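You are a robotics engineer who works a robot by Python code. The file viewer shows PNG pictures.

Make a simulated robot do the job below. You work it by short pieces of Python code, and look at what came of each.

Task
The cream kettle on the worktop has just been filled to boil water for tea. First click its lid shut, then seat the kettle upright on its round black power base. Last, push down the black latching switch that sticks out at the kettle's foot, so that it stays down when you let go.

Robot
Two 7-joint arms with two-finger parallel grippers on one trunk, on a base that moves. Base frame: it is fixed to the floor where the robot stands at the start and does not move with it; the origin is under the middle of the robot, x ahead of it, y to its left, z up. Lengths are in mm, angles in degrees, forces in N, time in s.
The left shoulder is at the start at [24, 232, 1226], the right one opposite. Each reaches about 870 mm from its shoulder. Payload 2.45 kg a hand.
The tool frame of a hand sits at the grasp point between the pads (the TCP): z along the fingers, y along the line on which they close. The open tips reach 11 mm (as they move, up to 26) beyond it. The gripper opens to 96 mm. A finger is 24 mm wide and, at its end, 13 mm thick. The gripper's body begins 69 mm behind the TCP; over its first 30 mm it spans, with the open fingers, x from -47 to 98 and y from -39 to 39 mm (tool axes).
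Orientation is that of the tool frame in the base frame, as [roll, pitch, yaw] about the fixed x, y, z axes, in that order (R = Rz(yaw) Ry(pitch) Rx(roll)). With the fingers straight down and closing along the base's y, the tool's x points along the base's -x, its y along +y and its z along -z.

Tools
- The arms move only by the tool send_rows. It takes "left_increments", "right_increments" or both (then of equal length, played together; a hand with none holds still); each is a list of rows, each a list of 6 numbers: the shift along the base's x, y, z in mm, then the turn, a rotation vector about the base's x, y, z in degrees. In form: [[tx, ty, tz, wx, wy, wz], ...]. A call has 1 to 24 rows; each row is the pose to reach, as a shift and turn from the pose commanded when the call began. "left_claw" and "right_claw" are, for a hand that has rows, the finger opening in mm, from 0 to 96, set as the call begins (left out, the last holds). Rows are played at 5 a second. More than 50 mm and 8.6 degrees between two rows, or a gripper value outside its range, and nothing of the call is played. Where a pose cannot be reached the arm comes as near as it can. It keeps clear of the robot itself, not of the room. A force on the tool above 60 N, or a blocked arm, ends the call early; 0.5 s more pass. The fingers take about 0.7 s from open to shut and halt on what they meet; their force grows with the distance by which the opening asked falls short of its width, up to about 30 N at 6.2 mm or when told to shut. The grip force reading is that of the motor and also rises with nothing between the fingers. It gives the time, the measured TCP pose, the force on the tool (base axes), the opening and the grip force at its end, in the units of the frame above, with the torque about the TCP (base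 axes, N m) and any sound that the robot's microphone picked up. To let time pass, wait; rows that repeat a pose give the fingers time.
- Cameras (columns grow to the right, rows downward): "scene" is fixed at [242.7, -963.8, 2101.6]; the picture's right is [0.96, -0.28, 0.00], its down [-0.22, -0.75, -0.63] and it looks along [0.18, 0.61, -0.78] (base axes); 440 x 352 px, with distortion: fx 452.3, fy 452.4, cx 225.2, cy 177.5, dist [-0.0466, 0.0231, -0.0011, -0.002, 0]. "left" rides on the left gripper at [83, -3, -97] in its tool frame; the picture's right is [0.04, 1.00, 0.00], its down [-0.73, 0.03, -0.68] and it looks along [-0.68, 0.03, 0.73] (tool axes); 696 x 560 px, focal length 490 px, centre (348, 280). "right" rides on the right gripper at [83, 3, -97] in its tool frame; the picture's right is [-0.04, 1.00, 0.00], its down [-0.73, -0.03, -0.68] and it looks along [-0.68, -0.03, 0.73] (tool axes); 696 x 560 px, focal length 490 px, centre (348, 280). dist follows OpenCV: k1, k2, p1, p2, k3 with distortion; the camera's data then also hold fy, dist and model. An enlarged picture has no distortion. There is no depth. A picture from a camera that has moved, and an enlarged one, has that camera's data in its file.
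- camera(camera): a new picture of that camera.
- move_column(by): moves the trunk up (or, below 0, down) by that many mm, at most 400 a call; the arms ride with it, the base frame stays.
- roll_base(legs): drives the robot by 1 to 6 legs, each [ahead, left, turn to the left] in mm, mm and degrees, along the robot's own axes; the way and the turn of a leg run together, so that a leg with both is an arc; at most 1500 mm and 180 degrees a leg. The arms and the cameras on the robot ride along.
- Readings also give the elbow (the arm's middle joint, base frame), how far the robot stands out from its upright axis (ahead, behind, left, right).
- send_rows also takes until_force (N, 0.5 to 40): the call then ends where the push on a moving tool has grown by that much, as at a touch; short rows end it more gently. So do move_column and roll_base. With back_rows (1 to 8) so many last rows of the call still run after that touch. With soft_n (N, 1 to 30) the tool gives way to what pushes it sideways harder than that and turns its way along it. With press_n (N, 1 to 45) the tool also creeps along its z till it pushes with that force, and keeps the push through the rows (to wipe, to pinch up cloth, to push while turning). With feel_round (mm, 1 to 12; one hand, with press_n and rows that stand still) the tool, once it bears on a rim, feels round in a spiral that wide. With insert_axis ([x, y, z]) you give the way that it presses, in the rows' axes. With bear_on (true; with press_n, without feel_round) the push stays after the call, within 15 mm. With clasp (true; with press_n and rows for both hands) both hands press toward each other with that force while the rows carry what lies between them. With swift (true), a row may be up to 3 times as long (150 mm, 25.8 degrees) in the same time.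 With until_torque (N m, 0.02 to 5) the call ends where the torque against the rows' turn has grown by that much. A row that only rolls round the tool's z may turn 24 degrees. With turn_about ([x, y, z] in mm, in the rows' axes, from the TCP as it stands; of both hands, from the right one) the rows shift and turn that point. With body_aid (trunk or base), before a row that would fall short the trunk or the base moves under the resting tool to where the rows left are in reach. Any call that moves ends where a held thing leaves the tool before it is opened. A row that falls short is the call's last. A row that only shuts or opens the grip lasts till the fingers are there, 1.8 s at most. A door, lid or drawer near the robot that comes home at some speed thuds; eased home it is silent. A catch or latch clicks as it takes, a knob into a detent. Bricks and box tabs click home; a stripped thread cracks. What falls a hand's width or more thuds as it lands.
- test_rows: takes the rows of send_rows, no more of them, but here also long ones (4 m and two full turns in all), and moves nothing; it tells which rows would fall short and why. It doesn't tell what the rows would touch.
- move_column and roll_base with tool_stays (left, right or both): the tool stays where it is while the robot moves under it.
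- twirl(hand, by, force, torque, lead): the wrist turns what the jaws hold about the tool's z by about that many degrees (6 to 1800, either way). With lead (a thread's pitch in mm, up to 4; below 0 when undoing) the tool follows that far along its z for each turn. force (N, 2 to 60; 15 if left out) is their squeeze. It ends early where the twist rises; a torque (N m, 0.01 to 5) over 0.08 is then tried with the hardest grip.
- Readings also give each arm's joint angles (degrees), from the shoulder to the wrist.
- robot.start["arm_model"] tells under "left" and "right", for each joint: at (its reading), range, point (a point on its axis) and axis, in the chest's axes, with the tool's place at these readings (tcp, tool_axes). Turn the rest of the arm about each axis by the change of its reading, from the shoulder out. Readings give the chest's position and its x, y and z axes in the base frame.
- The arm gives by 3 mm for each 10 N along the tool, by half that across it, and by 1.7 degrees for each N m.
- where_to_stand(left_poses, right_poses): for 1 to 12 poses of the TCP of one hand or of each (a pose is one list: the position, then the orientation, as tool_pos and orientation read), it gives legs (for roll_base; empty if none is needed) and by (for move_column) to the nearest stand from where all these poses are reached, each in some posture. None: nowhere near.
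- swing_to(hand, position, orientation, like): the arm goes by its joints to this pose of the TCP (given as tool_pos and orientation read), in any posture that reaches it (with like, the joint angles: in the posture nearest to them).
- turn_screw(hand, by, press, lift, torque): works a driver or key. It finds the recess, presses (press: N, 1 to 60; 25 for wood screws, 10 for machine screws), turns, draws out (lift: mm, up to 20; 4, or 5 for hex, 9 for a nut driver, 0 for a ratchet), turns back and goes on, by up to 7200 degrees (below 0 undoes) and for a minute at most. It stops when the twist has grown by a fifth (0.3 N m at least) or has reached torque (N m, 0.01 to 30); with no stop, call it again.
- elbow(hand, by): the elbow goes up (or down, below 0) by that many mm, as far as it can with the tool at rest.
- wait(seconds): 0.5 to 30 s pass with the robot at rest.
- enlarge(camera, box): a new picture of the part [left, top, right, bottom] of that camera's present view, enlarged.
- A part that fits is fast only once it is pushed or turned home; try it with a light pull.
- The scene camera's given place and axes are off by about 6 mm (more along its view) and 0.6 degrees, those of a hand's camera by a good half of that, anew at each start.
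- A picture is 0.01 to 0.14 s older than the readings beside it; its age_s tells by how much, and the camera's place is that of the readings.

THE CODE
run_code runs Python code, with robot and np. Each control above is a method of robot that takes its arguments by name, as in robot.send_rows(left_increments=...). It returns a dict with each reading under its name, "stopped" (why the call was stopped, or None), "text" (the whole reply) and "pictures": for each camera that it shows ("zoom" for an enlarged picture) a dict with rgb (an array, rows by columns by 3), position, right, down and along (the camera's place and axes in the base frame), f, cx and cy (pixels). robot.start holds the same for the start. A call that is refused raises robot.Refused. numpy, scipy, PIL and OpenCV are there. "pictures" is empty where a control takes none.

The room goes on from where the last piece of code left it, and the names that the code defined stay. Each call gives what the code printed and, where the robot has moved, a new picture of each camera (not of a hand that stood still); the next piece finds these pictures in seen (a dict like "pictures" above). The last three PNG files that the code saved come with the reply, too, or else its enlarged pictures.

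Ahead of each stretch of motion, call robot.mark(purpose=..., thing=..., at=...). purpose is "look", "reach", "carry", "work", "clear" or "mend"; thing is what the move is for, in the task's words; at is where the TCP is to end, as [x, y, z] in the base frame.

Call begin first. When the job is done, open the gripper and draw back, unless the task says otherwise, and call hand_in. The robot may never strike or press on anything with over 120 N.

Request:
begin()

```text
The code runs in /workdir/runs/start0.
time_s: 0.0
left_tool_pos: [453.2, -0.1, 1356.2]
left_orientation: [-180.0, -0.1, 179.9]
left_force: [-1.0, -1.1, -0.4]
left_ft_torque: [-0.01, 0.04, 0.01]
left_finger_gap: 96.2
left_grasp_force: 0.1
left_joint angles: [124.6, 7.5, -80.1, 64.8, 116.2, -115.1, 66.2]
left_elbow: [310.3, 249.2, 1421.5]
right_tool_pos: [431.8, -433.0, 1426.0]
right_orientation: [179.9, 0.0, -180.0]
right_force: [0.3, -0.2, 0.5]
right_ft_torque: [-0.01, 0.0, 0.02]
right_finger_gap: 96.2
right_grasp_force: 0.0
right_joint angles: [139.8, -8.5, 96.2, 57.9, 47.9, 115.1, 123.5]
right_elbow: [257.0, -214.6, 1482.7]
trunk travel left (down, up): [-393.0, 174.0]
robot x, y, heading: [-4.2, -2.4, -0.1]
stands out: [503.0, 277.0, 320.0, 503.0]
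chest position: [9.5, -2.6, 1224.8]
chest axes: [[0.9997, 0.0, -0.0251], [0.0, 1.0, 0.0013], [0.0251, -0.0013, 0.9997]]
at 0 s; pictures: scene, right, left
```

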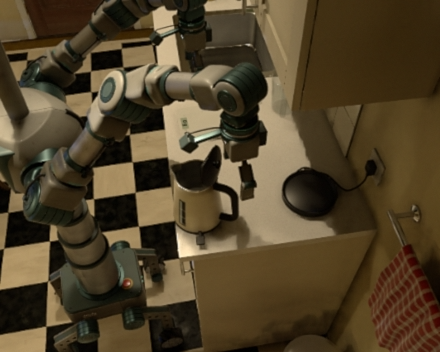

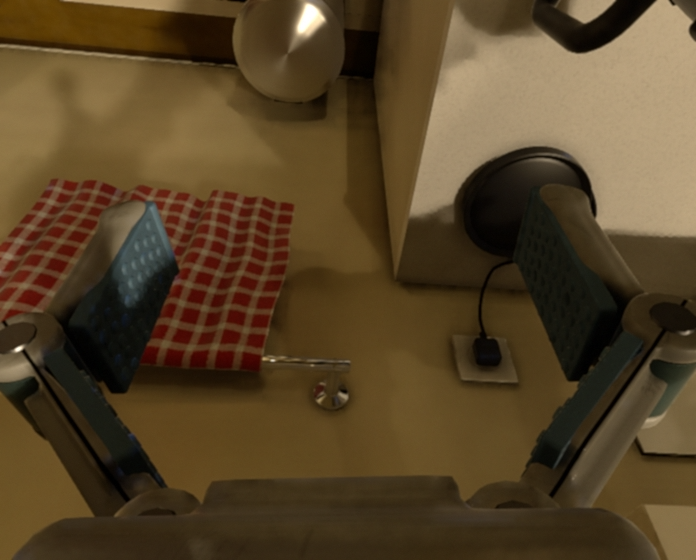

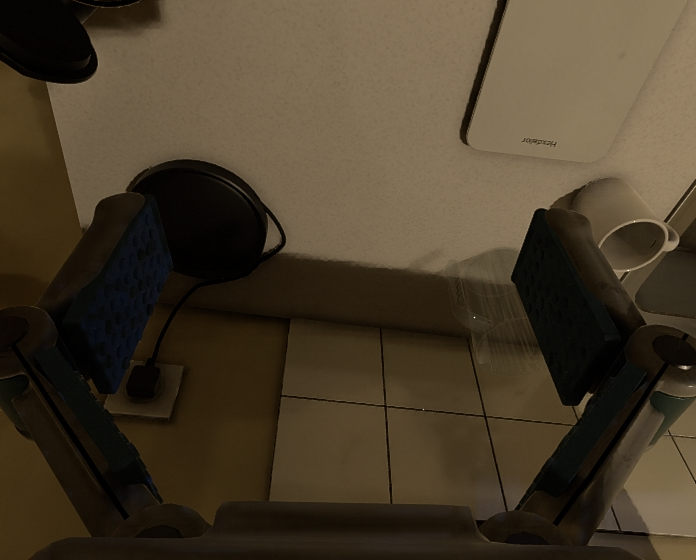

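```python
from PIL import Image
import cv2
S=robot.start
print(S.keys())
for k,v in S['pictures'].items():
    print(k,{a:b for a,b in v.items() if a!='rgb'})
print(S['arm_model'])
z=robot.enlarge(camera='scene',box=[150,130,270,260])
print({a:b for a,b in z['pictures']['zoom'].items() if a!='rgb'}, z['pictures']['zoom']['rgb'].shape)
z1=z['pictures']['zoom']
z2=robot.enlarge(camera='scene',box=[270,140,390,240])['pictures']['zoom']
```

```text
dict_keys(['stopped', 'text', 'time_s', 'left_tool_pos', 'left_orientation', 'left_force', 'left_ft_torque', 'left_finger_gap', 'left_grasp_force', 'left_joint angles', 'left_elbow', 'right_tool_pos', 'right_orientation', 'right_force', 'right_ft_torque', 'right_finger_gap', 'right_grasp_force', 'right_joint angles', 'right_elbow', 'trunk travel left (down, up)', 'robot x, y, heading', 'stands out', 'chest position', 'chest axes', 'pictures', 'arm_model'])
scene {'position': array([ 242.7, -963.8, 2101.6]), 'right': array([ 0.9605, -0.2784,  0.    ]), 'down': array([-0.2161, -0.7456, -0.6303]), 'along': array([ 0.1755,  0.6054, -0.7763]), 'f': 452.3, 'cx': 225.2, 'cy': 177.5, 'fy': 452.4, 'dist': array([-0.0466,  0.0231, -0.0011, -0.002 ,  0.    ]), 'model': 'radial', 'age_s': 0.046}
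right {'position': array([ 349.9, -430.2, 1522.1]), 'right': array([3.980e-02, 9.992e-01, 8.000e-04]), 'down': array([ 0.7335, -0.0298,  0.679 ]), 'along': array([ 0.6785, -0.0264, -0.7341]), 'f': 490.2, 'cx': 348.0, 'cy': 280.0, 'age_s': 0.046}
left {'position': array([ 369.5,   -3.2, 1455.9]), 'right': array([-0.0412,  0.9992,  0.0012]), 'down': array([0.7339, 0.0294, 0.6786]), 'along': array([ 0.678 ,  0.0288, -0.7345]), 'f': 490.2, 'cx': 348.0, 'cy': 280.0, 'age_s': 0.031}
{'left': {'at': [124.58, 7.48, -80.1, 64.76, 116.24, -115.14, 66.23], 'range': [[-66.0, 170.0], [-23.0, 147.0], [-147.0, 147.0], [2.0, 144.0], [-164.0, 164.0], [-115.0, 115.0], [-172.0, 172.0]], 'point': [[15.1, 163.0, 1.0], [15.1, 234.0, 0.9], [98.9, 247.5, 59.1], [294.7, 249.2, 201.6], [352.8, 181.6, 258.7], [429.0, 3.3, 352.7], [430.5, 3.2, 297.7]], 'axis': [[0.0, -1.0, 0.0013], [-0.5709, 0.0011, 0.821], [-0.8141, -0.1309, -0.5658], [0.5807, -0.1716, -0.7958], [-0.3535, 0.8274, -0.4364], [-0.9146, -0.4037, -0.0247], [-0.0278, 0.0019, 0.9996]], 'slides': [False, False, False, False, False, False, False], 'tcp': [434.7, 3.0, 146.1], 'tool_axes': [[-0.9996, -0.0007, -0.0278], [-0.0007, 1.0, -0.0019], [0.0278, -0.0019, -0.9996]]}, 'right': {'at': [139.83, -8.47, 96.22, 57.91, 47.88, 115.07, 123.49], 'range': [[-66.0, 170.0], [-23.0, 147.0], [-147.0, 147.0], [2.0, 144.0], [-164.0, 164.0], [-115.0, 115.0], [-172.0, 172.0]], 'point': [[15.1, -159.8, 1.4], [15.1, -230.8, 1.5], [80.5, -215.5, 79.5], [238.4, -209.8, 263.0], [301.3, -266.6, 326.4], [406.3, -429.1, 421.2], [407.9, -429.2, 366.2]], 'axis': [[0.0, -1.0, 0.0013], [0.7666, -0.0009, -0.6421], [0.6351, 0.1482, 0.7581], [0.7519, 0.1063, -0.6507], [0.4874, -0.7543, 0.44], [0.8336, 0.5519, 0.0228], [0.029, -0.0026, -0.9996]], 'slides': [False, False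, False, False, False, False, False], 'tcp': [412.3, -429.6, 214.7], 'tool_axes': [[-0.9996, -0.0001, -0.029], [0.0, 1.0, -0.0026], [0.029, -0.0026, -0.9996]]}}
{'position': array([ 242.7, -963.8, 2101.6]), 'right': array([ 0.9605, -0.2784,  0.    ]), 'down': array([-0.2161, -0.7456, -0.6303]), 'along': array([ 0.1755,  0.6054, -0.7763]), 'f': 1218.1, 'cx': 260.9, 'cy': 127.8, 'age_s': 0.046} (351, 440, 3)
at 0 s; pictures: 002_zoom.png, 003_zoom.png
```

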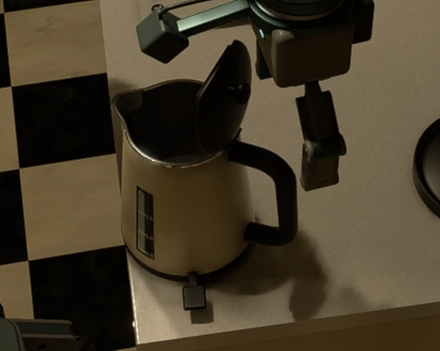

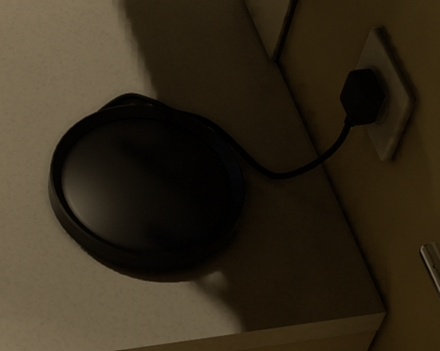

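```python
def ray(c,u,v):
    if 'dist' in c and c['dist'] is not None:
        K=np.array([[c['f'],0,c['cx']],[0,c.get('fy',c['f']),c['cy']],[0,0,1.]])
        x,y=cv2.undistortPoints(np.array([[[u,v]]],float),K,np.array(c['dist'])).ravel()
    else:
        x=(u-c['cx'])/c['f'];y=(v-c['cy'])/c['f']
    d=np.array(c['along'])+x*np.array(c['right'])+y*np.array(c['down'])
    return np.array(c['position'],float),d/np.linalg.norm(d)
def onz(c,u,v,z):
    p,d=ray(c,u,v);return p+d*(z-p[2])/d[2]
def proj(c,P):
    P=np.atleast_2d(np.array(P,float))-c['position']
    Q=np.stack([P@c['right'],P@c['down'],P@c['along']],1)
    if 'dist' in c and c['dist'] is not None:
        K=np.array([[c['f'],0,c['cx']],[0,c.get('fy',c['f']),c['cy']],[0,0,1.]])
        return cv2.projectPoints(Q,np.zeros(3),np.zeros(3),K,np.array(c['dist']))[0].reshape(-1,2)
    return np.stack([c['cx']+c['f']*Q[:,0]/Q[:,2],c['cy']+c['f']*Q[:,1]/Q[:,2]],1)
def tri(*obs):
    A=np.zeros((3,3));b=np.zeros(3);rs=[]
    for c,u,v in obs:
        p,d=ray(c,u,v);M=np.eye(3)-np.outer(d,d);A+=M;b+=M@p;rs.append((p,M))
    X=np.linalg.solve(A,b)
    return X.round(1),[round(float(np.linalg.norm(M@(X-p))),1) for p,M in rs]
def save(c,name,s=2,g=0.55):
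    a=(255*(c['rgb']/255.)**g).astype(np.uint8)
    a=cv2.resize(a,None,fx=s,fy=s,interpolation=cv2.INTER_CUBIC)
    Image.fromarray(a).save(name)
def zoom(cam,box):
    return robot.enlarge(camera=cam,box=box)['pictures']['zoom']
P0=S['pictures']
print('corner',tri((P0['scene'],376,229),(P0['right'],397,279)))
print('plug',tri((P0['scene'],371,167),(P0['right'],487,351),(P0['left'],143,381)))
print('base',tri((P0['scene'],310,191),(P0['right'],530,203),(P0['left'],196,219)))
zk1=zoom('scene',[160,140,245,205]);save(zk1,'a.png')
zk2=zoom('scene',[160,190,245,255]);save(zk2,'b.png')
zr=zoom('right',[440,0,696,280]);save(zr,'c.png',s=1.5)
for q in (zk1,zk2,zr):print(q['rgb'].shape,q['f'],q['cx'],q['cy'])
```

```text
corner (array([ 900.5, -371.6,  925.3]), [1.7, 1.7])
plug (array([ 907.4, -249.1, 1076.5]), [2.9, 4.0, 2.3])
base (array([ 754.8, -185. ,  932.8]), [1.8, 0.5, 2.1])
(351, 440, 3) 2339.8 337.2 201.0
(351, 440, 3) 2337.6 337.3 -57.7
(560, 696, 3) 980.3 0.0 560.0
at 0 s; pictures: a.png, b.png, c.png
```

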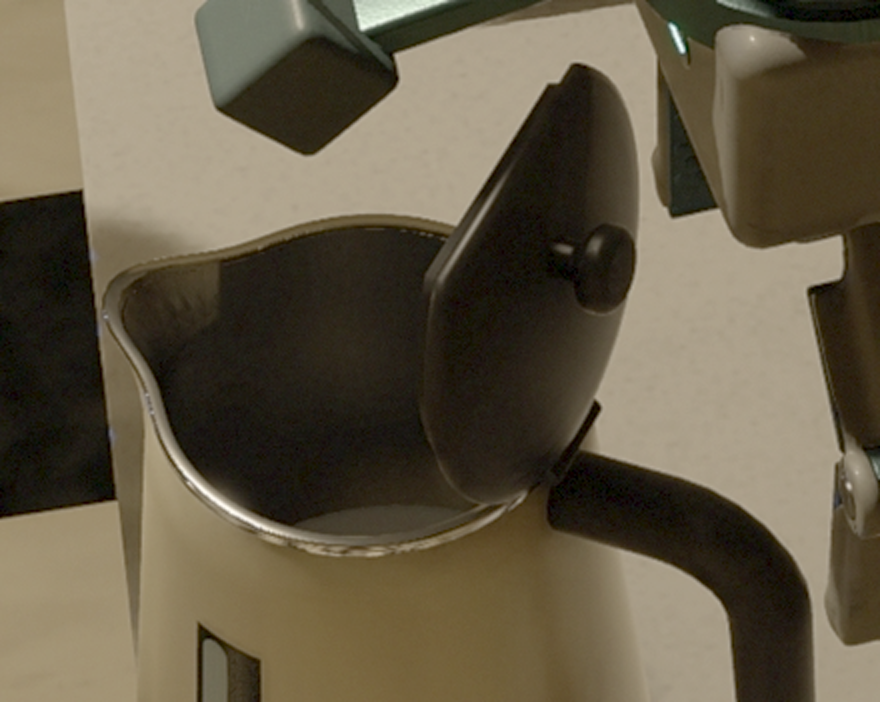

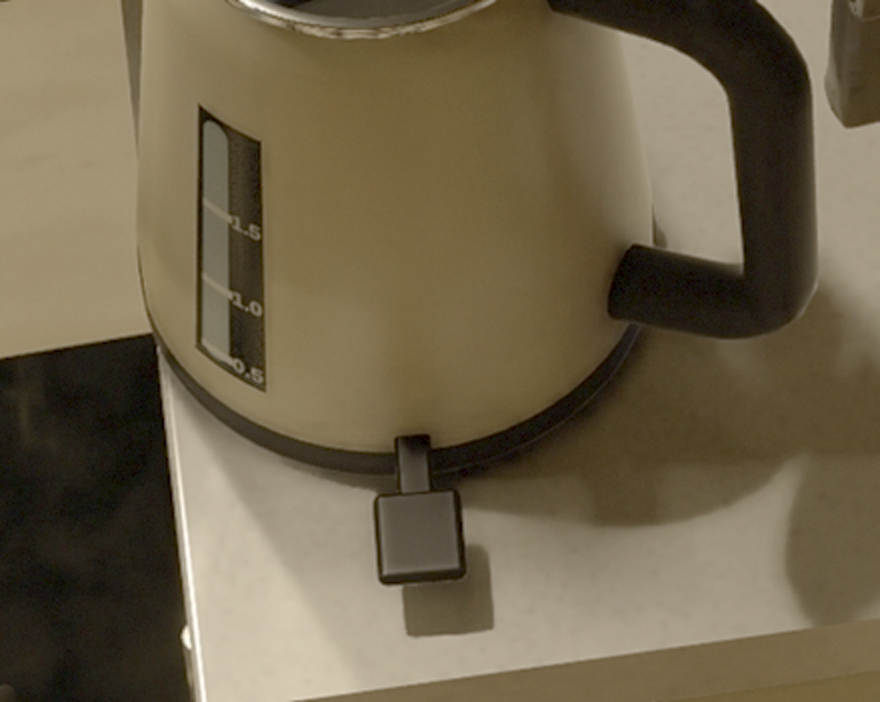

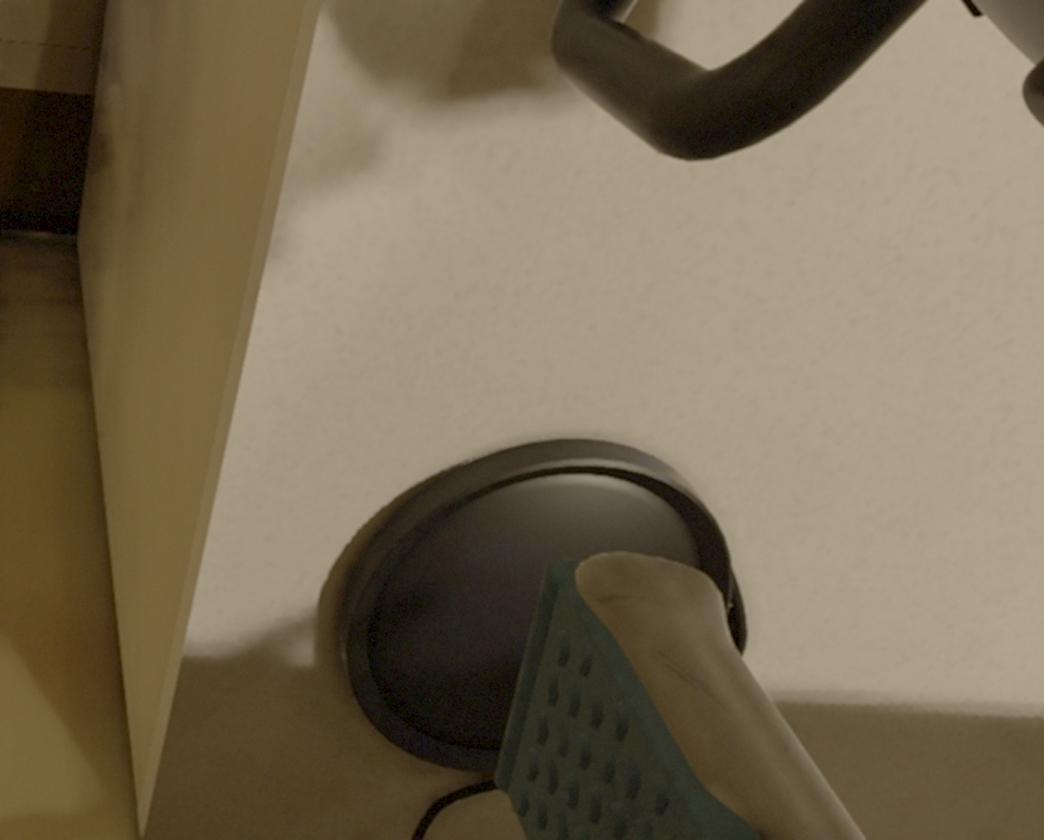

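```python
zl=zoom('left',[0,0,200,160]);save(zl,'a.png',s=1.5,g=0.4)
zl2=zoom('left',[100,140,300,300]);save(zl2,'b.png',s=1.5,g=0.4)
zs=zoom('scene',[270,160,350,224]);save(zs,'c.png',s=2,g=0.4)
from scipy.optimize import least_squares
def circ(P):
    P=np.array(P)[:,:2]
    r=least_squares(lambda q:np.linalg.norm(P-q[:2],axis=1)-q[2],[*P.mean(0),60])
    return r.x.round(1),np.abs(r.fun).max().round(1)
foot=[(153,335),(180,385),(230,432),(290,461),(360,475),(450,472),(520,452),(590,400),(625,355)]
for z in (915,920,925):
    print(z,circ([onz(zk2,u/2,v/2,z) for u,v in foot]))
rim=[(180,465),(215,503),(265,532),(340,547),(420,541),(490,515),(290,233),(350,220),(420,223)]
for z in (1080,1100,1120,1140,1160):
    print(z,circ([onz(zk1,u/2,v/2,z) for u,v in rim]))
print('front edge',onz(P0['scene'],178,256,920),onz(P0['scene'],160,80,920),onz(P0['scene'],376,229,920))
print('handle low corner',tri((zk2,785/2,300/2),(zr,590/1.5,40/1.5)))
print('handle up corner',tri((zk2,770/2,85/2),(zr,695/1.5,112/1.5)))
```

```text
915 (array([ 388.2, -157.2,   78.4]), np.float64(1.0))
920 (array([ 387.6, -160.6,   78.1]), np.float64(1.0))
925 (array([ 387. , -164. ,   77.7]), np.float64(1.0))
1080 (array([ 393., -135.,   60.]), np.float64(0.4))
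1100 (array([ 390.1, -151.2,   58.9]), np.float64(0.4))
1120 (array([ 387.1, -167.4,   57.7]), np.float64(0.4))
1140 (array([ 384.2, -183.7,   56.5]), np.float64(0.4))
1160 (array([ 381.2, -199.9,   55.3]), np.float64(0.3))
front edge [ 292.82918088 -290.4586768   920.        ] [396.89019155 524.70297888 920.        ] [ 901.91904115 -370.31399226  920.        ]
handle low corner (array([ 492.8, -234.9,  965.8]), [5.9, 5.9])
handle up corner (array([ 481.3, -245. , 1087.7]), [4.2, 4.2])
at 0 s; pictures: a.png, b.png, c.png
```

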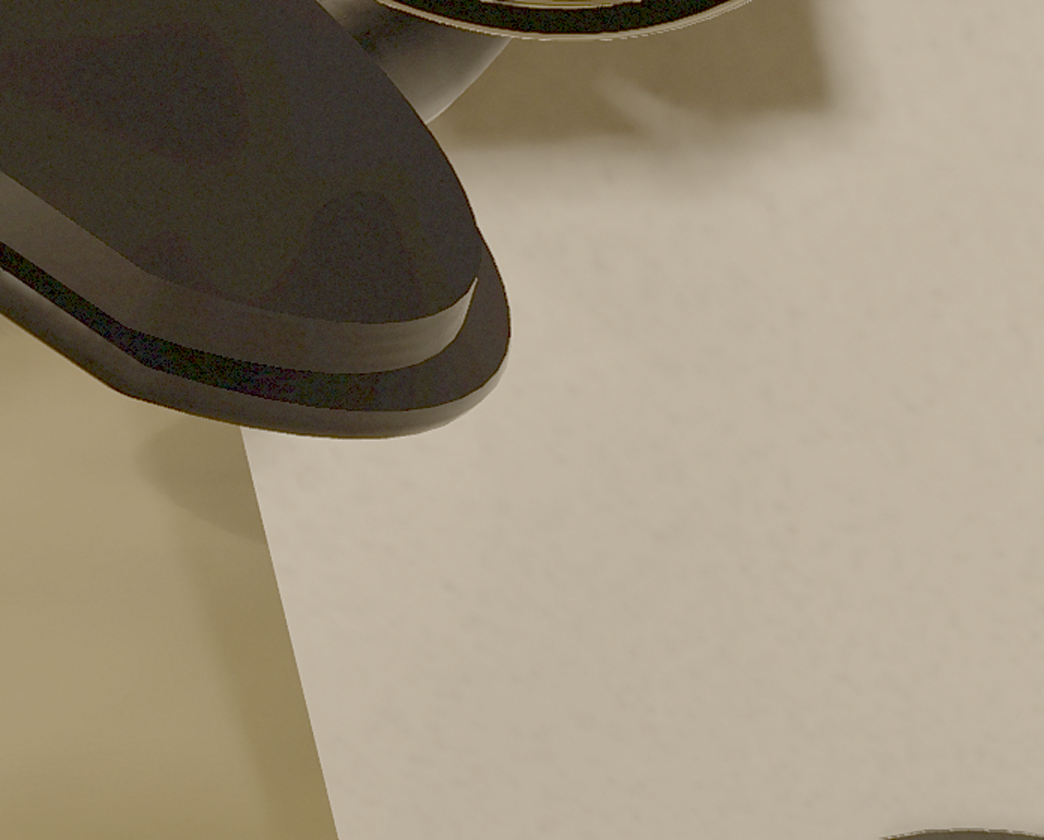

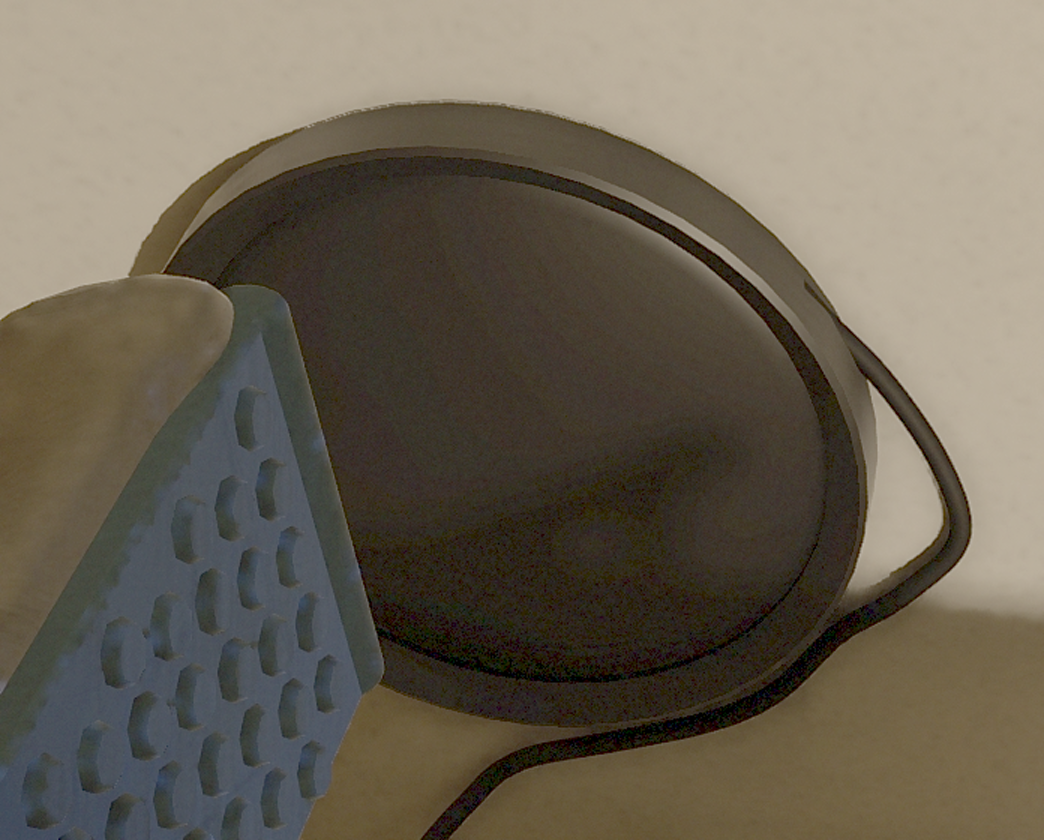

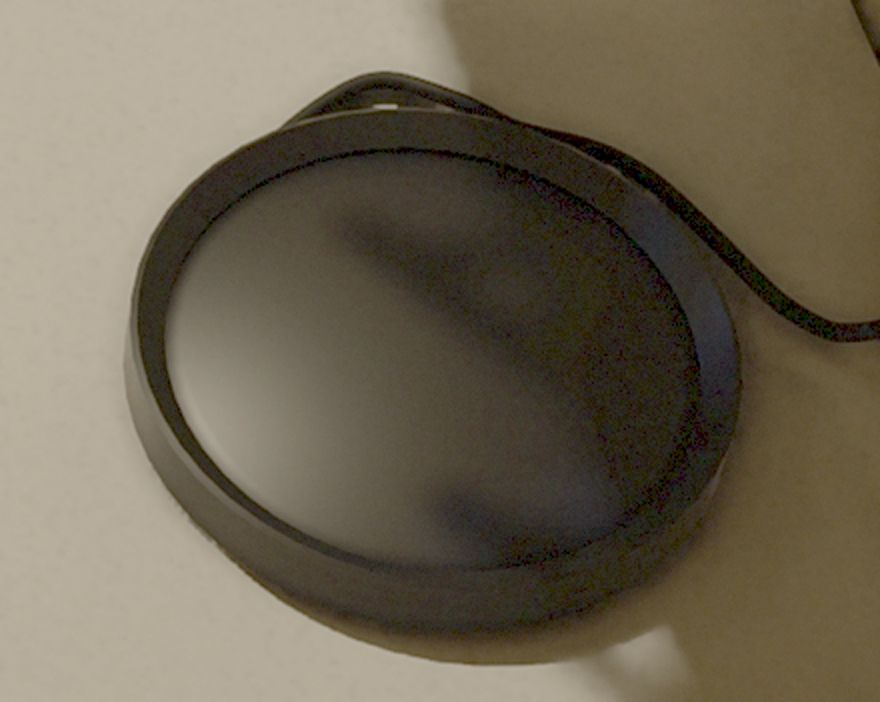

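```python
print('lid outer corner',tri((zk1,575/2,68/2),(zl,125/1.5,385/1.5)))
print('lid plug corner',tri((zk1,550/2,85/2),(zl,150/1.5,272/1.5)))
# base rim fit in two/three views
rimL=[(170,270),(240,200),(330,163),(420,155),(520,167),(620,200),(720,258),(800,340),(850,430),(863,520),(835,610),(770,675),(680,715),(570,727),(470,715),(400,692)]
rimS=[(137,320),(155,245),(210,175),(290,128),(390,110),(490,120),(580,152),(660,205),(720,285),(740,370),(330,555),(250,510),(175,430)]
inL=[(390,635),(470,667),(570,682),(670,667),(760,620),(815,540),(826,460),(800,370),(740,295),(650,230),(550,190),(450,174)]
inS=[(165,340),(185,260),(240,197),(320,160),(410,149),(500,165),(580,200),(650,262),(692,340),(697,410)]
for z in (930,935,940,945,950):
    print(z,'rim',circ([onz(zl2,u/1.5,v/1.5,z) for u,v in rimL]),circ([onz(zs,u/2,v/2,z) for u,v in rimS]),'in',circ([onz(zl2,u/1.5,v/1.5,z) for u,v in inL]),circ([onz(zs,u/2,v/2,z) for u,v in inS]))
from scipy.spatial.transform import Rotation as Rot
def Rof(o): return Rot.from_euler('xyz',o,degrees=True).as_matrix()
R=Rof(S['right_orientation']);T=np.array(S['right_tool_pos'])
for (u,v),y in [((153,201),-48),((179,268),-48),((126,393),-48),((84,335),-48),((533,188),48),((513,260),48),((570,381),48),((603,316),48)]:
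    p,d=ray(P0['right'],u,v);p=R.T@(p-T);d=R.T@d
    print((p+d*(y-p[1])/d[1]).round(1))
for z in (1350,1400,1450,1500):
    print('cab',z,onz(P0['scene'],297,110,z).round(),onz(P0['scene'],425,98,z).round(),onz(P0['right'],645,506,z).round())
print(tri((P0['scene'],425,98),(P0['right'],645,506)))
for z in (935,945,955): print('switch',z,[onz(zk2,u/2,v/2,z).round(1) for u,v in [(375,493),(460,489),(466,574),(380,580),(413,437)]])
save(P0['scene'],'a.png',s=3,g=0.6)
zb=zoom('scene',[20,220,220,352]);save(zb,'b.png',s=2,g=0.5)
```

```text
lid outer corner (array([ 456.3, -155. , 1214.3]), [6.6, 6.6])
lid plug corner (array([ 449.4, -153.1, 1207.2]), [5.9, 5.9])
930 rim (array([ 771.1, -187.4,   90. ]), np.float64(1.2)) (array([ 758.2, -181.4,   88.9]), np.float64(0.9)) in (array([ 764.7, -184. ,   78.4]), np.float64(0.7)) (array([ 753.4, -186.4,   78.8]), np.float64(0.3))
935 rim (array([ 767.3, -185.6,   89.2]), np.float64(1.2)) (array([ 756. , -184.7,   88.6]), np.float64(0.9)) in (array([ 760.9, -182.3,   77.7]), np.float64(0.7)) (array([ 751.3, -189.7,   78.5]), np.float64(0.3))
940 rim (array([ 763.5, -183.9,   88.3]), np.float64(1.2)) (array([ 753.8, -188.1,   88.2]), np.float64(0.9)) in (array([ 757.2, -180.6,   77. ]), np.float64(0.7)) (array([ 749.1, -193. ,   78.1]), np.float64(0.3))
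945 rim (array([ 759.6, -182.1,   87.5]), np.float64(1.1)) (array([ 751.6, -191.4,   87.8]), np.float64(0.9)) in (array([ 753.4, -178.9,   76.2]), np.float64(0.7)) (array([ 746.9, -196.3,   77.8]), np.float64(0.3))
950 rim (array([ 755.8, -180.4,   86.6]), np.float64(1.1)) (array([ 749.4, -194.8,   87.4]), np.float64(0.9)) in (array([ 749.6, -177.2,   75.5]), np.float64(0.7)) (array([ 744.7, -199.6,   77.5]), np.float64(0.3))
[ 15.9 -48.    6.1]
[ -6.8 -48.    6.9]
[ -5.  -48.  -35.7]
[ 15.7 -48.  -37.2]
[11.3 48.  13.3]
[-14.3  48.   14.7]
[ -9.2  48.  -32.2]
[ 12.7  48.  -33.2]
cab 1350 [ 640. -223. 1350.] [ 970. -270. 1350.] [ 776. -199. 1350.]
cab 1400 [ 614. -272. 1400.] [ 922. -316. 1400.] [ 652. -266. 1400.]
cab 1450 [ 587. -321. 1450.] [ 874. -362. 1450.] [ 528. -333. 1450.]
cab 1500 [ 561. -371. 1500.] [ 825. -409. 1500.] [ 405. -400. 1500.]
(array([1155.3,  -40.9, 1174.1]), [51.2, 51.2])
switch 935 [array([ 359.4, -248.6,  935. ]), array([ 383.4, -254.2,  935. ]), array([ 378. , -282.2,  935. ]), array([ 353.8, -277.2,  935. ]), array([ 374.6, -233.1,  935. ])]
switch 945 [array([ 358.4, -254.7,  945. ]), array([ 382.2, -260.2,  945. ]), array([ 376.8, -288. ,  945. ]), array([ 352.8, -283.1,  945. ]), array([ 373.5, -239.4,  945. ])]
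switch 955 [array([ 357.4, -260.9,  955. ]), array([ 381. , -266.3,  955. ]), array([ 375.6, -293.9,  955. ]), array([ 351.9, -289. ,  955. ]), array([ 372.4, -245.6,  955. ])]
at 0 s; pictures: a.png, b.png
```

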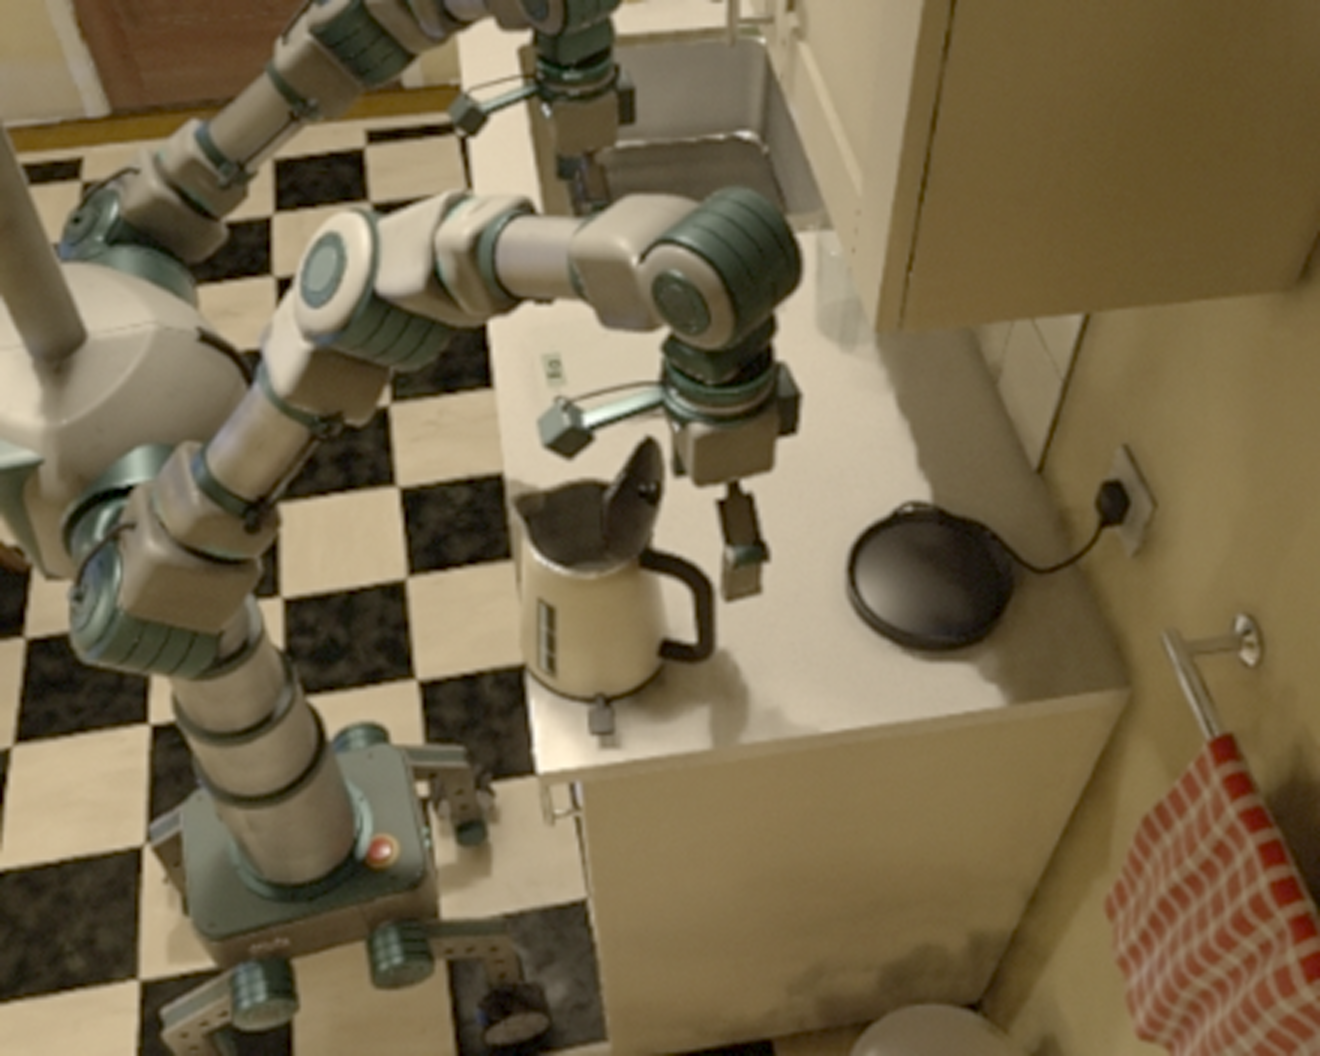

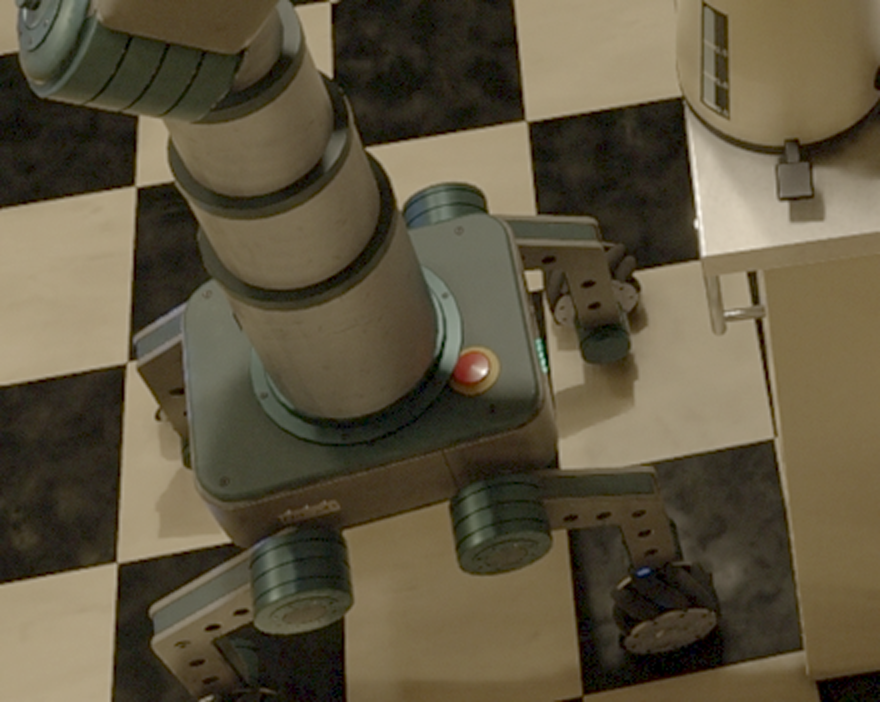

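```python
def onplane(c,u,v,P,n):
    p,d=ray(c,u,v);n=np.array(n,float);return p+d*((np.array(P)-p)@n)/(d@n)
cb=onplane(P0['scene'],432,96.7,[902,-370,920],[0.992,-0.127,0]);print('cab back',cb,'front',onz(P0['scene'],291.7,110,cb[2]))
zc=zoom('scene',[250,0,400,120]);save(zc,'a.png')
K=np.array([387.6,-160.6,920.])
print('spout',onz(zk1,108/2,312/2,1112)-K,'hinge',onz(zk1,598/2,405/2,1116)-K,onz(zk1,552/2,482/2,1116)-K)
for az in (-36,-39):
    u=np.array([np.cos(np.radians(az)),np.sin(np.radians(az)),0]);n=np.array([-u[1],u[0],0])
    def rz(c,a,b):
        X=onplane(c,a/2,b/2,K,n);return (round((X-K)@u),round(X[2]))
    print(az,'handle',[rz(zk1,*q) for q in [(565,490),(640,515),(710,540),(760,590),(772,650)]],[rz(zk2,*q) for q in [(778,200),(780,280),(740,300),(625,280)]])
    print('knob',rz(zk1,607,268),'stem',rz(zk1,560,258),'lid top',rz(zk1,503,180))
Z=np.array([0,0,1.])
def U(az): return np.array([np.cos(np.radians(az)),np.sin(np.radians(az)),0])
def Rtool(az,al):
    u=U(az);a=np.radians(al)
    z=-np.sin(a)*u-np.cos(a)*Z;x=np.cos(a)*u-np.sin(a)*Z
    return np.stack([x,np.cross(z,x),z],1)
cmdP=np.array(S['right_tool_pos'],float);cmdR=Rof(S['right_orientation'])
def rows_of(poses):
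    return [[*(np.array(p)-cmdP).round(2).tolist(),*Rot.from_matrix(R@cmdR.T).as_rotvec(degrees=True).round(3).tolist()] for p,R in poses]
def pt(C,az,r,z):
    p=np.array(C,float)+r*U(az);p[2]=z;return p
B=np.array([755,-185,940.])
az=-38
plan=[((cmdP+pt(K,az,125,1200))/2,Rtool(-110,0)),(pt(K,az,125,1200),Rtool(az,0)),(pt(K,az,50,1210),Rtool(az,0)),(pt(K,az,0,1170),Rtool(az,0)),(pt(K,az,105,1160),Rtool(az,25)),(pt(K,az,88,1093),Rtool(az,30)),(pt(K,az,88,1140),Rtool(az,30)),
(pt((K+B)/2,-90,88,1140),Rtool(-90,30)),(pt(B,-140,88,1140),Rtool(-140,30)),(pt(B,-140,88,1110),Rtool(-140,30)),(pt(B,-140,120,1180),Rtool(-140,30)),(pt(B,-201,140,1130),Rtool(-170,25)),(pt(B,-201,122,985),Rtool(-201,25))]
print(robot.test_rows(right_increments=rows_of(plan))['text'])
```

```text
cab back [ 904.50399134 -350.44126452 1436.45990456] front [ 583.45601107 -304.76395952 1436.45990456]
spout [-62.79647897  42.9909802  192.        ] hinge [ 57.72642629 -29.81549959 196.        ] [ 38.78067545 -51.94226271 196.        ]
-36 handle [(58, 1088), (80, 1086), (100, 1084), (115, 1068), (119, 1041)] [(121, 1010), (122, 970), (110, 953), (74, 946)]
knob (71, 1186) stem (58, 1185) lid top (43, 1210)
-39 handle [(59, 1092), (81, 1092), (102, 1091), (117, 1076), (121, 1051)] [(123, 1019), (125, 980), (112, 963), (76, 952)]
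knob (73, 1191) stem (60, 1189) lid top (44, 1213)
right hand would fall short: row 2, 3, 4, 5, 12, 13 (row 2: joint 2, 3 at its end (1 is at the shoulder); short by 40.0 mm and 19.0 degrees; another posture of the arm reaches the last pose; with body_aid the robot looks for a place from which the rows are in reach)
at 0 s; pictures: scene, a.png
```

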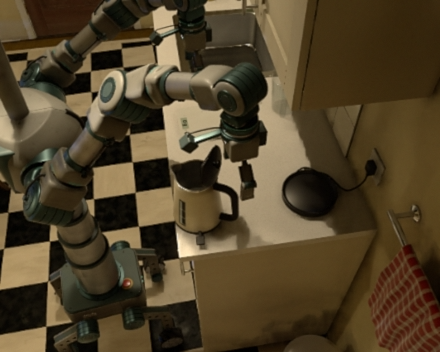

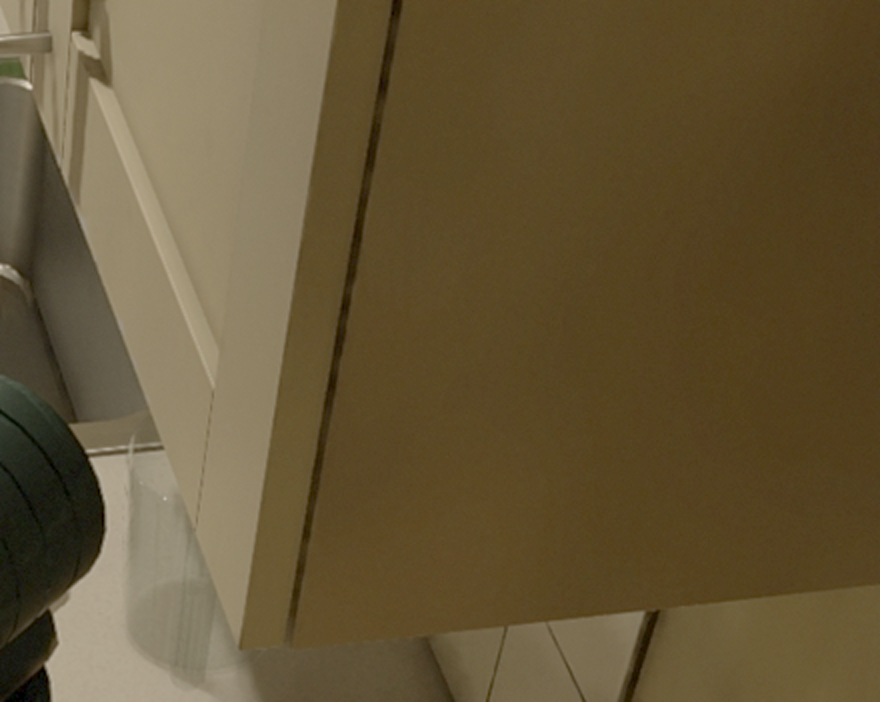

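```python
AM=S['arm_model']['right']
def fk(q,st=S,am=AM):
    Rm=np.eye(3);t=np.zeros(3);pts=[]
    for i in range(7):
        a=np.array(am['axis'][i]);a=a/np.linalg.norm(a);p=np.array(am['point'][i])
        pts.append(Rm@p+t)
        Ri=Rot.from_rotvec(a*np.radians(q[i]-am['at'][i])).as_matrix()
        t=t+Rm@(p-Ri@p);Rm=Rm@Ri
    C=np.array(st['chest axes']).T;c=np.array(st['chest position'])
    return C@(Rm@np.array(am['tcp'])+t)+c, C@Rm@np.array(am['tool_axes']).T, [C@p+c for p in pts]
q0=np.array(S['right_joint angles']);print(fk(q0))
lo,hi=np.array(AM['range']).T
def ik(P,R,qs,j2=None,st=S):
    def f(q):
        p,r,_=fk(q,st)
        e=[*(p-P),*(5*Rot.from_matrix(r@R.T).as_rotvec(degrees=True)),*(0.002*(q-qs))]
        if j2 is not None:e.append(0.2*(q[1]-j2))
        return e
    s=least_squares(f,np.clip(qs,lo+.1,hi-.1),bounds=(lo,hi))
    return s.x,np.linalg.norm(s.fun[:6])
np.set_printoptions(suppress=True,precision=1,linewidth=160)
for j2 in (-10,5,20):
    q=q0;print('j2',j2)
    for i,(P,R) in enumerate(plan):
        q,e=ik(P,R,q,j2);pts=fk(q)[2]
        print(i+1,q,round(e,1),'elbow',pts[3].round(),'wrist',pts[5].round())
```

```text
(array([ 427.19981744, -432.17831872, 1428.49313681]), array([[-1.00002974e+00, -2.45737394e-04,  3.42270202e-03],
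       [-2.42627424e-04,  1.00000317e+00, -1.43802540e-03],
       [-3.42256108e-03, -1.43732521e-03, -1.00003296e+00]]), [array([  24.63061, -162.40182, 1225.61283]), array([  24.63312403, -233.40195   , 1225.6204999 ]), array([  92.00600115, -218.15004708, 1301.93420038]), array([ 254.54872255, -212.56296235, 1481.3431137 ]), array([ 319.06079284, -269.38595559, 1543.0848225 ]), array([ 426.48366001, -431.91836486, 1635.08276952]), array([ 426.67632911, -431.95442915, 1580.05888538])])
j2 -10
1 [158.4 -11.3 147.   83.2  21.4  83.2  79.3] 0.0 elbow [ 180. -182. 1529.] wrist [ 459. -335. 1520.]
2 [147.2 -23.  147.   89.8  38.3  75.4   6.2] 22.5 elbow [ 226. -115. 1479.] wrist [ 500. -261. 1410.]
3 [152.7 -23.  147.   95.9  39.4  80.2   2.6] 76.3 elbow [ 201. -115. 1497.] wrist [ 467. -275. 1426.]
4 [153.6 -23.  147.  107.6  44.1  75.4  -6. ] 116.6 elbow [ 197. -115. 1499.] wrist [ 430. -297. 1382.]
5 [137.4 -18.8 147.   84.2  41.1  92.4   6.2] 0.1 elbow [ 272. -138. 1446.] wrist [ 539. -279. 1347.]
6 [130.6 -20.  147.   87.9  45.8  89.5   2.3] 0.1 elbow [ 294. -131. 1414.] wrist [ 538. -279. 1272.]
7 [135.1 -19.5 147.   86.1  43.2  94.2   4.6] 0.1 elbow [ 279. -135. 1435.] wrist [ 538. -278. 1319.]
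8 [126.5 -10.  138.1  72.   64.6  89.6  48.3] 0.0 elbow [ 316. -194. 1405.] wrist [ 571. -364. 1319.]
9 [124.9 -10.  145.9  62.5  66.   62.2 102.1] 0.0 elbow [ 322. -191. 1394.] wrist [ 608. -308. 1319.]
10 [122.9 -10.  146.8  64.1  67.8  59.5  99.4] 0.0 elbow [ 328. -190. 1383.] wrist [ 608. -308. 1289.]
11 [130.6 -10.  143.9  67.5  65.4  65.7  99.8] 0.0 elbow [ 304. -191. 1423.] wrist [ 584. -329. 1359.]
12 [128.3 -23.  147.   67.7  58.4  59.1 142.5] 61.9 elbow [ 297. -115. 1400.] wrist [ 596. -198. 1330.]
13 [111.7 -23.  147.   64.5  55.9  41.7 172. ] 78.2 elbow [ 336. -115. 1315.] wrist [ 611. -187. 1174.]
j2 5
1 [158.4 -11.3 147.   83.2  21.4  83.2  79.3] 0.1 elbow [ 180. -183. 1529.] wrist [ 459. -335. 1520.]
2 [147.2 -23.  147.   89.8  38.3  75.4   6.2] 22.5 elbow [ 226. -115. 1479.] wrist [ 500. -261. 1410.]
3 [152.7 -23.  147.   95.9  39.4  80.2   2.6] 76.3 elbow [ 201. -115. 1497.] wrist [ 467. -275. 1426.]
4 [153.6 -23.  147.  107.6  44.1  75.4  -6. ] 116.6 elbow [ 197. -115. 1499.] wrist [ 430. -297. 1382.]
5 [137.4 -18.8 147.   84.2  41.1  92.4   6.2] 0.2 elbow [ 272. -138. 1446.] wrist [ 539. -279. 1347.]
6 [130.6 -20.  147.   87.8  45.7  89.5   2.3] 0.2 elbow [ 295. -132. 1414.] wrist [ 538. -279. 1272.]
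7 [135.1 -19.5 147.   86.1  43.1  94.3   4.6] 0.2 elbow [ 280. -135. 1435.] wrist [ 538. -279. 1319.]
8 [130.1  -5.4 147.   72.   56.3  84.2  51.4] 0.1 elbow [ 308. -218. 1421.] wrist [ 571. -364. 1319.]
9 [125.2  -9.5 147.   62.5  64.9  61.6 102.4] 0.1 elbow [ 322. -193. 1395.] wrist [ 609. -308. 1319.]
10 [122.9  -9.9 147.   64.   67.5  59.4  99.5] 0.1 elbow [ 328. -191. 1383.] wrist [ 609. -308. 1289.]
11 [131.6  -8.5 147.   67.4  62.1  64.  100.8] 0.1 elbow [ 301. -199. 1428.] wrist [ 584. -329. 1359.]
12 [128.3 -23.  147.   67.7  58.4  59.1 142.5] 61.9 elbow [ 297. -115. 1400.] wrist [ 596. -198. 1330.]
13 [111.7 -23.  147.   64.5  55.9  41.7 172. ] 78.2 elbow [ 336. -115. 1315.] wrist [ 611. -187. 1174.]
j2 20
1 [158.4 -11.2 147.   83.1  21.4  83.3  79.3] 0.2 elbow [ 180. -183. 1529.] wrist [ 459. -336. 1520.]
2 [147.2 -23.  147.   89.8  38.3  75.4   6.2] 22.5 elbow [ 226. -115. 1479.] wrist [ 500. -261. 1410.]
3 [152.7 -23.  147.   95.9  39.4  80.2   2.6] 76.3 elbow [ 201. -115. 1497.] wrist [ 467. -275. 1426.]
4 [153.6 -23.  147.  107.6  44.1  75.4  -6. ] 116.6 elbow [ 197. -115. 1499.] wrist [ 430. -297. 1382.]
5 [137.4 -18.8 147.   84.2  41.1  92.4   6.2] 0.3 elbow [ 272. -139. 1446.] wrist [ 539. -279. 1347.]
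6 [130.6 -20.  147.   87.8  45.7  89.5   2.3] 0.3 elbow [ 295. -132. 1414.] wrist [ 539. -279. 1272.]
7 [135.1 -19.5 147.   86.1  43.1  94.3   4.6] 0.3 elbow [ 280. -135. 1435.] wrist [ 539. -279. 1319.]
8 [130.1  -5.4 147.   72.   56.3  84.2  51.4] 0.2 elbow [ 308. -218. 1421.] wrist [ 571. -364. 1319.]
9 [125.2  -9.5 147.   62.4  64.8  61.7 102.4] 0.2 elbow [ 322. -193. 1395.] wrist [ 609. -308. 1319.]
10 [122.9  -9.9 147.   64.   67.5  59.4  99.5] 0.2 elbow [ 328. -191. 1383.] wrist [ 609. -308. 1289.]
11 [131.6  -8.4 147.   67.4  62.1  64.  100.8] 0.2 elbow [ 302. -199. 1428.] wrist [ 584. -329. 1359.]
12 [128.3 -23.  147.   67.7  58.4  59.1 142.5] 61.9 elbow [ 297. -115. 1400.] wrist [ 596. -198. 1330.]
13 [111.7 -23.  147.   64.5  55.9  41.7 172. ] 78.2 elbow [ 336. -115. 1315.] wrist [ 611. -187. 1174.]
at 0 s; pictures: none, as the robot has not moved
```

```python
print('wheel',onz(zb,720/2,612/2,50),'wheel2',onz(zb,640/2,290/2,50),'cabinet foot',onz(zb,810/2,680/2,0),'door handle',onz(zb,715/2,325/2,800))
plan2=plan[:7]+[(pt((K+B)/2,-90,88,1140),Rtool(-90,30)),(pt(B,-145,88,1140),Rtool(-145,30)),(pt(B,-145,88,1110),Rtool(-145,30)),(pt(B,-145,120,1180),Rtool(-145,30)),(pt(B,-206,150,1130),Rtool(-170,25)),(pt(B,-206,122,985),Rtool(-180,25)),(pt(B,-206,122,985),Rtool(-195,15))]
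for sh in ([30,150,0],[40,190,0]):
    st={'chest axes':S['chest axes'],'chest position':np.array(S['chest position'])+sh}
    q=q0;print(sh)
    for i,(P,R) in enumerate(plan2):
        q,e=ik(P,R,q,-15,st);pts=fk(q,st)[2]
        print(i+1,q,round(e,1),'elbow',pts[3].round(),'wrist',pts[5].round())
def pose6(P,R): return [*np.array(P).round(1).tolist(),*Rot.from_matrix(R).as_euler('xyz',degrees=True).round(1).tolist()]
print(robot.where_to_stand(right_poses=[pose6(*p) for p in plan2[1:13]])['text'])
```

```text
wheel [ 261.4 -219.2   50. ] wheel2 [255.2 170.9  50. ] cabinet foot [ 336.4 -296.4    0. ] door handle [ 297.4 -286.9  800. ]
[30, 150, 0]
1 [127.3  -9.3  90.1  75.4  56.3 103.7  39.8] 0.1 elbow [ 332.  -58. 1428.] wrist [ 459. -335. 1520.]
2 [144.8 -15.  133.5  94.6  37.3  71.4 -11.4] 0.0 elbow [ 272.  -16. 1485.] wrist [ 486. -238. 1407.]
3 [161.2 -15.3 147.  109.2  26.   63.8  -2.5] 0.0 elbow [ 193.   -9. 1532.] wrist [ 427. -191. 1417.]
4 [161.9 -23.  147.  121.9  35.2  58.6 -10. ] 1.8 elbow [ 185.   35. 1521.] wrist [ 388. -163. 1377.]
5 [120.8 -15.  113.1  82.5  50.3 104.1 -21.5] 0.0 elbow [ 355.  -22. 1383.] wrist [ 539. -279. 1347.]
6 [115.3 -15.  116.8  86.2  52.5 100.7 -23.1] 0.0 elbow [ 369.  -21. 1351.] wrist [ 538. -278. 1272.]
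7 [119.4 -15.  115.2  84.5  49.4 105.2 -22.2] 0.0 elbow [ 359.  -21. 1374.] wrist [ 538. -278. 1319.]
8 [106.8  -1.5  99.4  62.8  88.2 115.   33.6] 0.1 elbow [ 387. -104. 1313.] wrist [ 571. -364. 1319.]
9 [101.   -9.9  90.1  64.5 112.1  94.8  92.8] 0.1 elbow [ 393.  -54. 1284.] wrist [ 598. -295. 1319.]
10 [ 97.9 -10.5  90.   66.  114.6  93.6  91.2] 0.0 elbow [ 395.  -51. 1265.] wrist [ 598. -295. 1289.]
11 [105.7  -9.3  90.   67.9 107.9  98.7  89.9] 0.1 elbow [ 387.  -58. 1311.] wrist [ 572. -313. 1359.]
12 [138.8 -21.4 147.   95.   67.8  46.9 117.2] 0.1 elbow [ 293.   26. 1449.] wrist [ 534. -135. 1317.]
13 [120.3 -20.4 147.   90.4  83.8  34.6 115.3] 0.0 elbow [ 353.   21. 1363.] wrist [ 558. -132. 1172.]
14 [118.5 -19.3 147.   81.   56.6  40.2 155.5] 0.0 elbow [ 359.   14. 1354.] wrist [ 594. -118. 1185.]
[40, 190, 0]
1 [128.   -3.4  90.1  71.3  55.3 103.   38.1] 0.1 elbow [ 341.  -53. 1432.] wrist [ 459. -335. 1520.]
2 [138.  -15.  121.7  93.2  44.6  76.2 -21.3] 0.0 elbow [ 308.   20. 1461.] wrist [ 486. -238. 1407.]
3 [157.5 -15.  138.4 108.5  29.3  65.4 -11.4] 0.0 elbow [ 221.   26. 1525.] wrist [ 427. -191. 1417.]
4 [163.7 -15.  146.2 121.7  27.2  54.6  -8.7] 0.0 elbow [ 190.   29. 1538.] wrist [ 388. -161. 1377.]
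5 [107.4 -12.7  92.6  80.4  61.2 115.  -33.2] 0.0 elbow [ 393.    2. 1319.] wrist [ 539. -279. 1347.]
6 [ 98.6 -13.9  92.6  84.2  65.7 115.  -36. ] 0.0 elbow [ 402.    9. 1268.] wrist [ 538. -278. 1272.]
7 [106.8 -13.2  96.3  82.4  58.4 115.  -33.8] 0.0 elbow [ 394.    5. 1314.] wrist [ 538. -278. 1319.]
8 [107.2   4.5 100.1  58.1  86.  115.   32.3] 0.2 elbow [ 393. -100. 1314.] wrist [ 571. -364. 1319.]
9 [101.2  -4.8  90.1  62.  111.7  95.9  90.4] 0.1 elbow [ 404.  -45. 1285.] wrist [ 598. -295. 1319.]
10 [ 98.   -5.4  90.   63.6 114.3  94.7  88.9] 0.1 elbow [ 407.  -41. 1266.] wrist [ 598. -295. 1289.]
11 [105.9  -3.9  90.   64.9 107.3  99.5  87.6] 0.1 elbow [ 398.  -51. 1313.] wrist [ 572. -313. 1359.]
12 [139.9 -15.7 147.   96.1  65.2  45.5 113.2] 0.0 elbow [ 305.   33. 1460.] wrist [ 534. -134. 1317.]
13 [121.1 -15.1 147.   91.6  84.1  34.3 109.1] 0.0 elbow [ 368.   30. 1371.] wrist [ 558. -132. 1172.]
14 [119.2 -15.  146.6  82.7  57.1  39.2 149.8] 0.0 elbow [ 373.   29. 1361.] wrist [ 594. -118. 1185.]
legs: [[75.0, 0.0, 0.0]]
by: 0.0
at 0 s; pictures: scene
```

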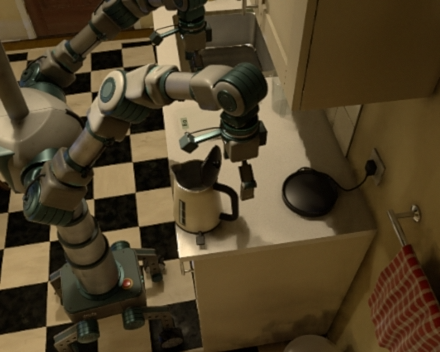

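```python
robot.mark(purpose='reach',thing='kettle lid',at=pt(K,-38,120,1205).round().tolist())
r=robot.roll_base(legs=[[25,170,0]])
print(r['text'])
```

```text
time_s: 2.0
left_tool_pos: [477.8, 168.9, 1356.9]
left_orientation: [-179.9, -0.1, 179.9]
left_force: [0.9, 0.1, -0.8]
left_ft_torque: [-0.03, 0.01, 0.01]
left_finger_gap: 96.2
left_grasp_force: 0.0
left_joint angles: [124.5, 7.8, -80.1, 65.1, 116.3, -115.2, 66.2]
left_elbow: [333.0, 413.3, 1421.4]
right_tool_pos: [457.2, -263.9, 1426.3]
right_orientation: [-179.6, 0.0, 180.0]
right_force: [0.3, 0.8, 0.0]
right_ft_torque: [-0.02, 0.0, 0.03]
right_finger_gap: 96.2
right_grasp_force: 0.0
right_joint angles: [139.9, -8.7, 96.2, 58.0, 47.9, 115.2, 123.6]
right_elbow: [277.5, -46.7, 1481.6]
trunk travel left (down, up): [-393.0, 174.0]
robot x, y, heading: [28.8, 162.2, -0.1]
stands out: [503.0, 290.0, 325.0, 498.0]
chest position: [34.3, 165.5, 1224.3]
chest axes: [[0.9997, -0.0013, -0.025], [0.0012, 1.0, -0.0009], [0.025, 0.0008, 0.9997]]
at 2 s; pictures: scene, right, left
```

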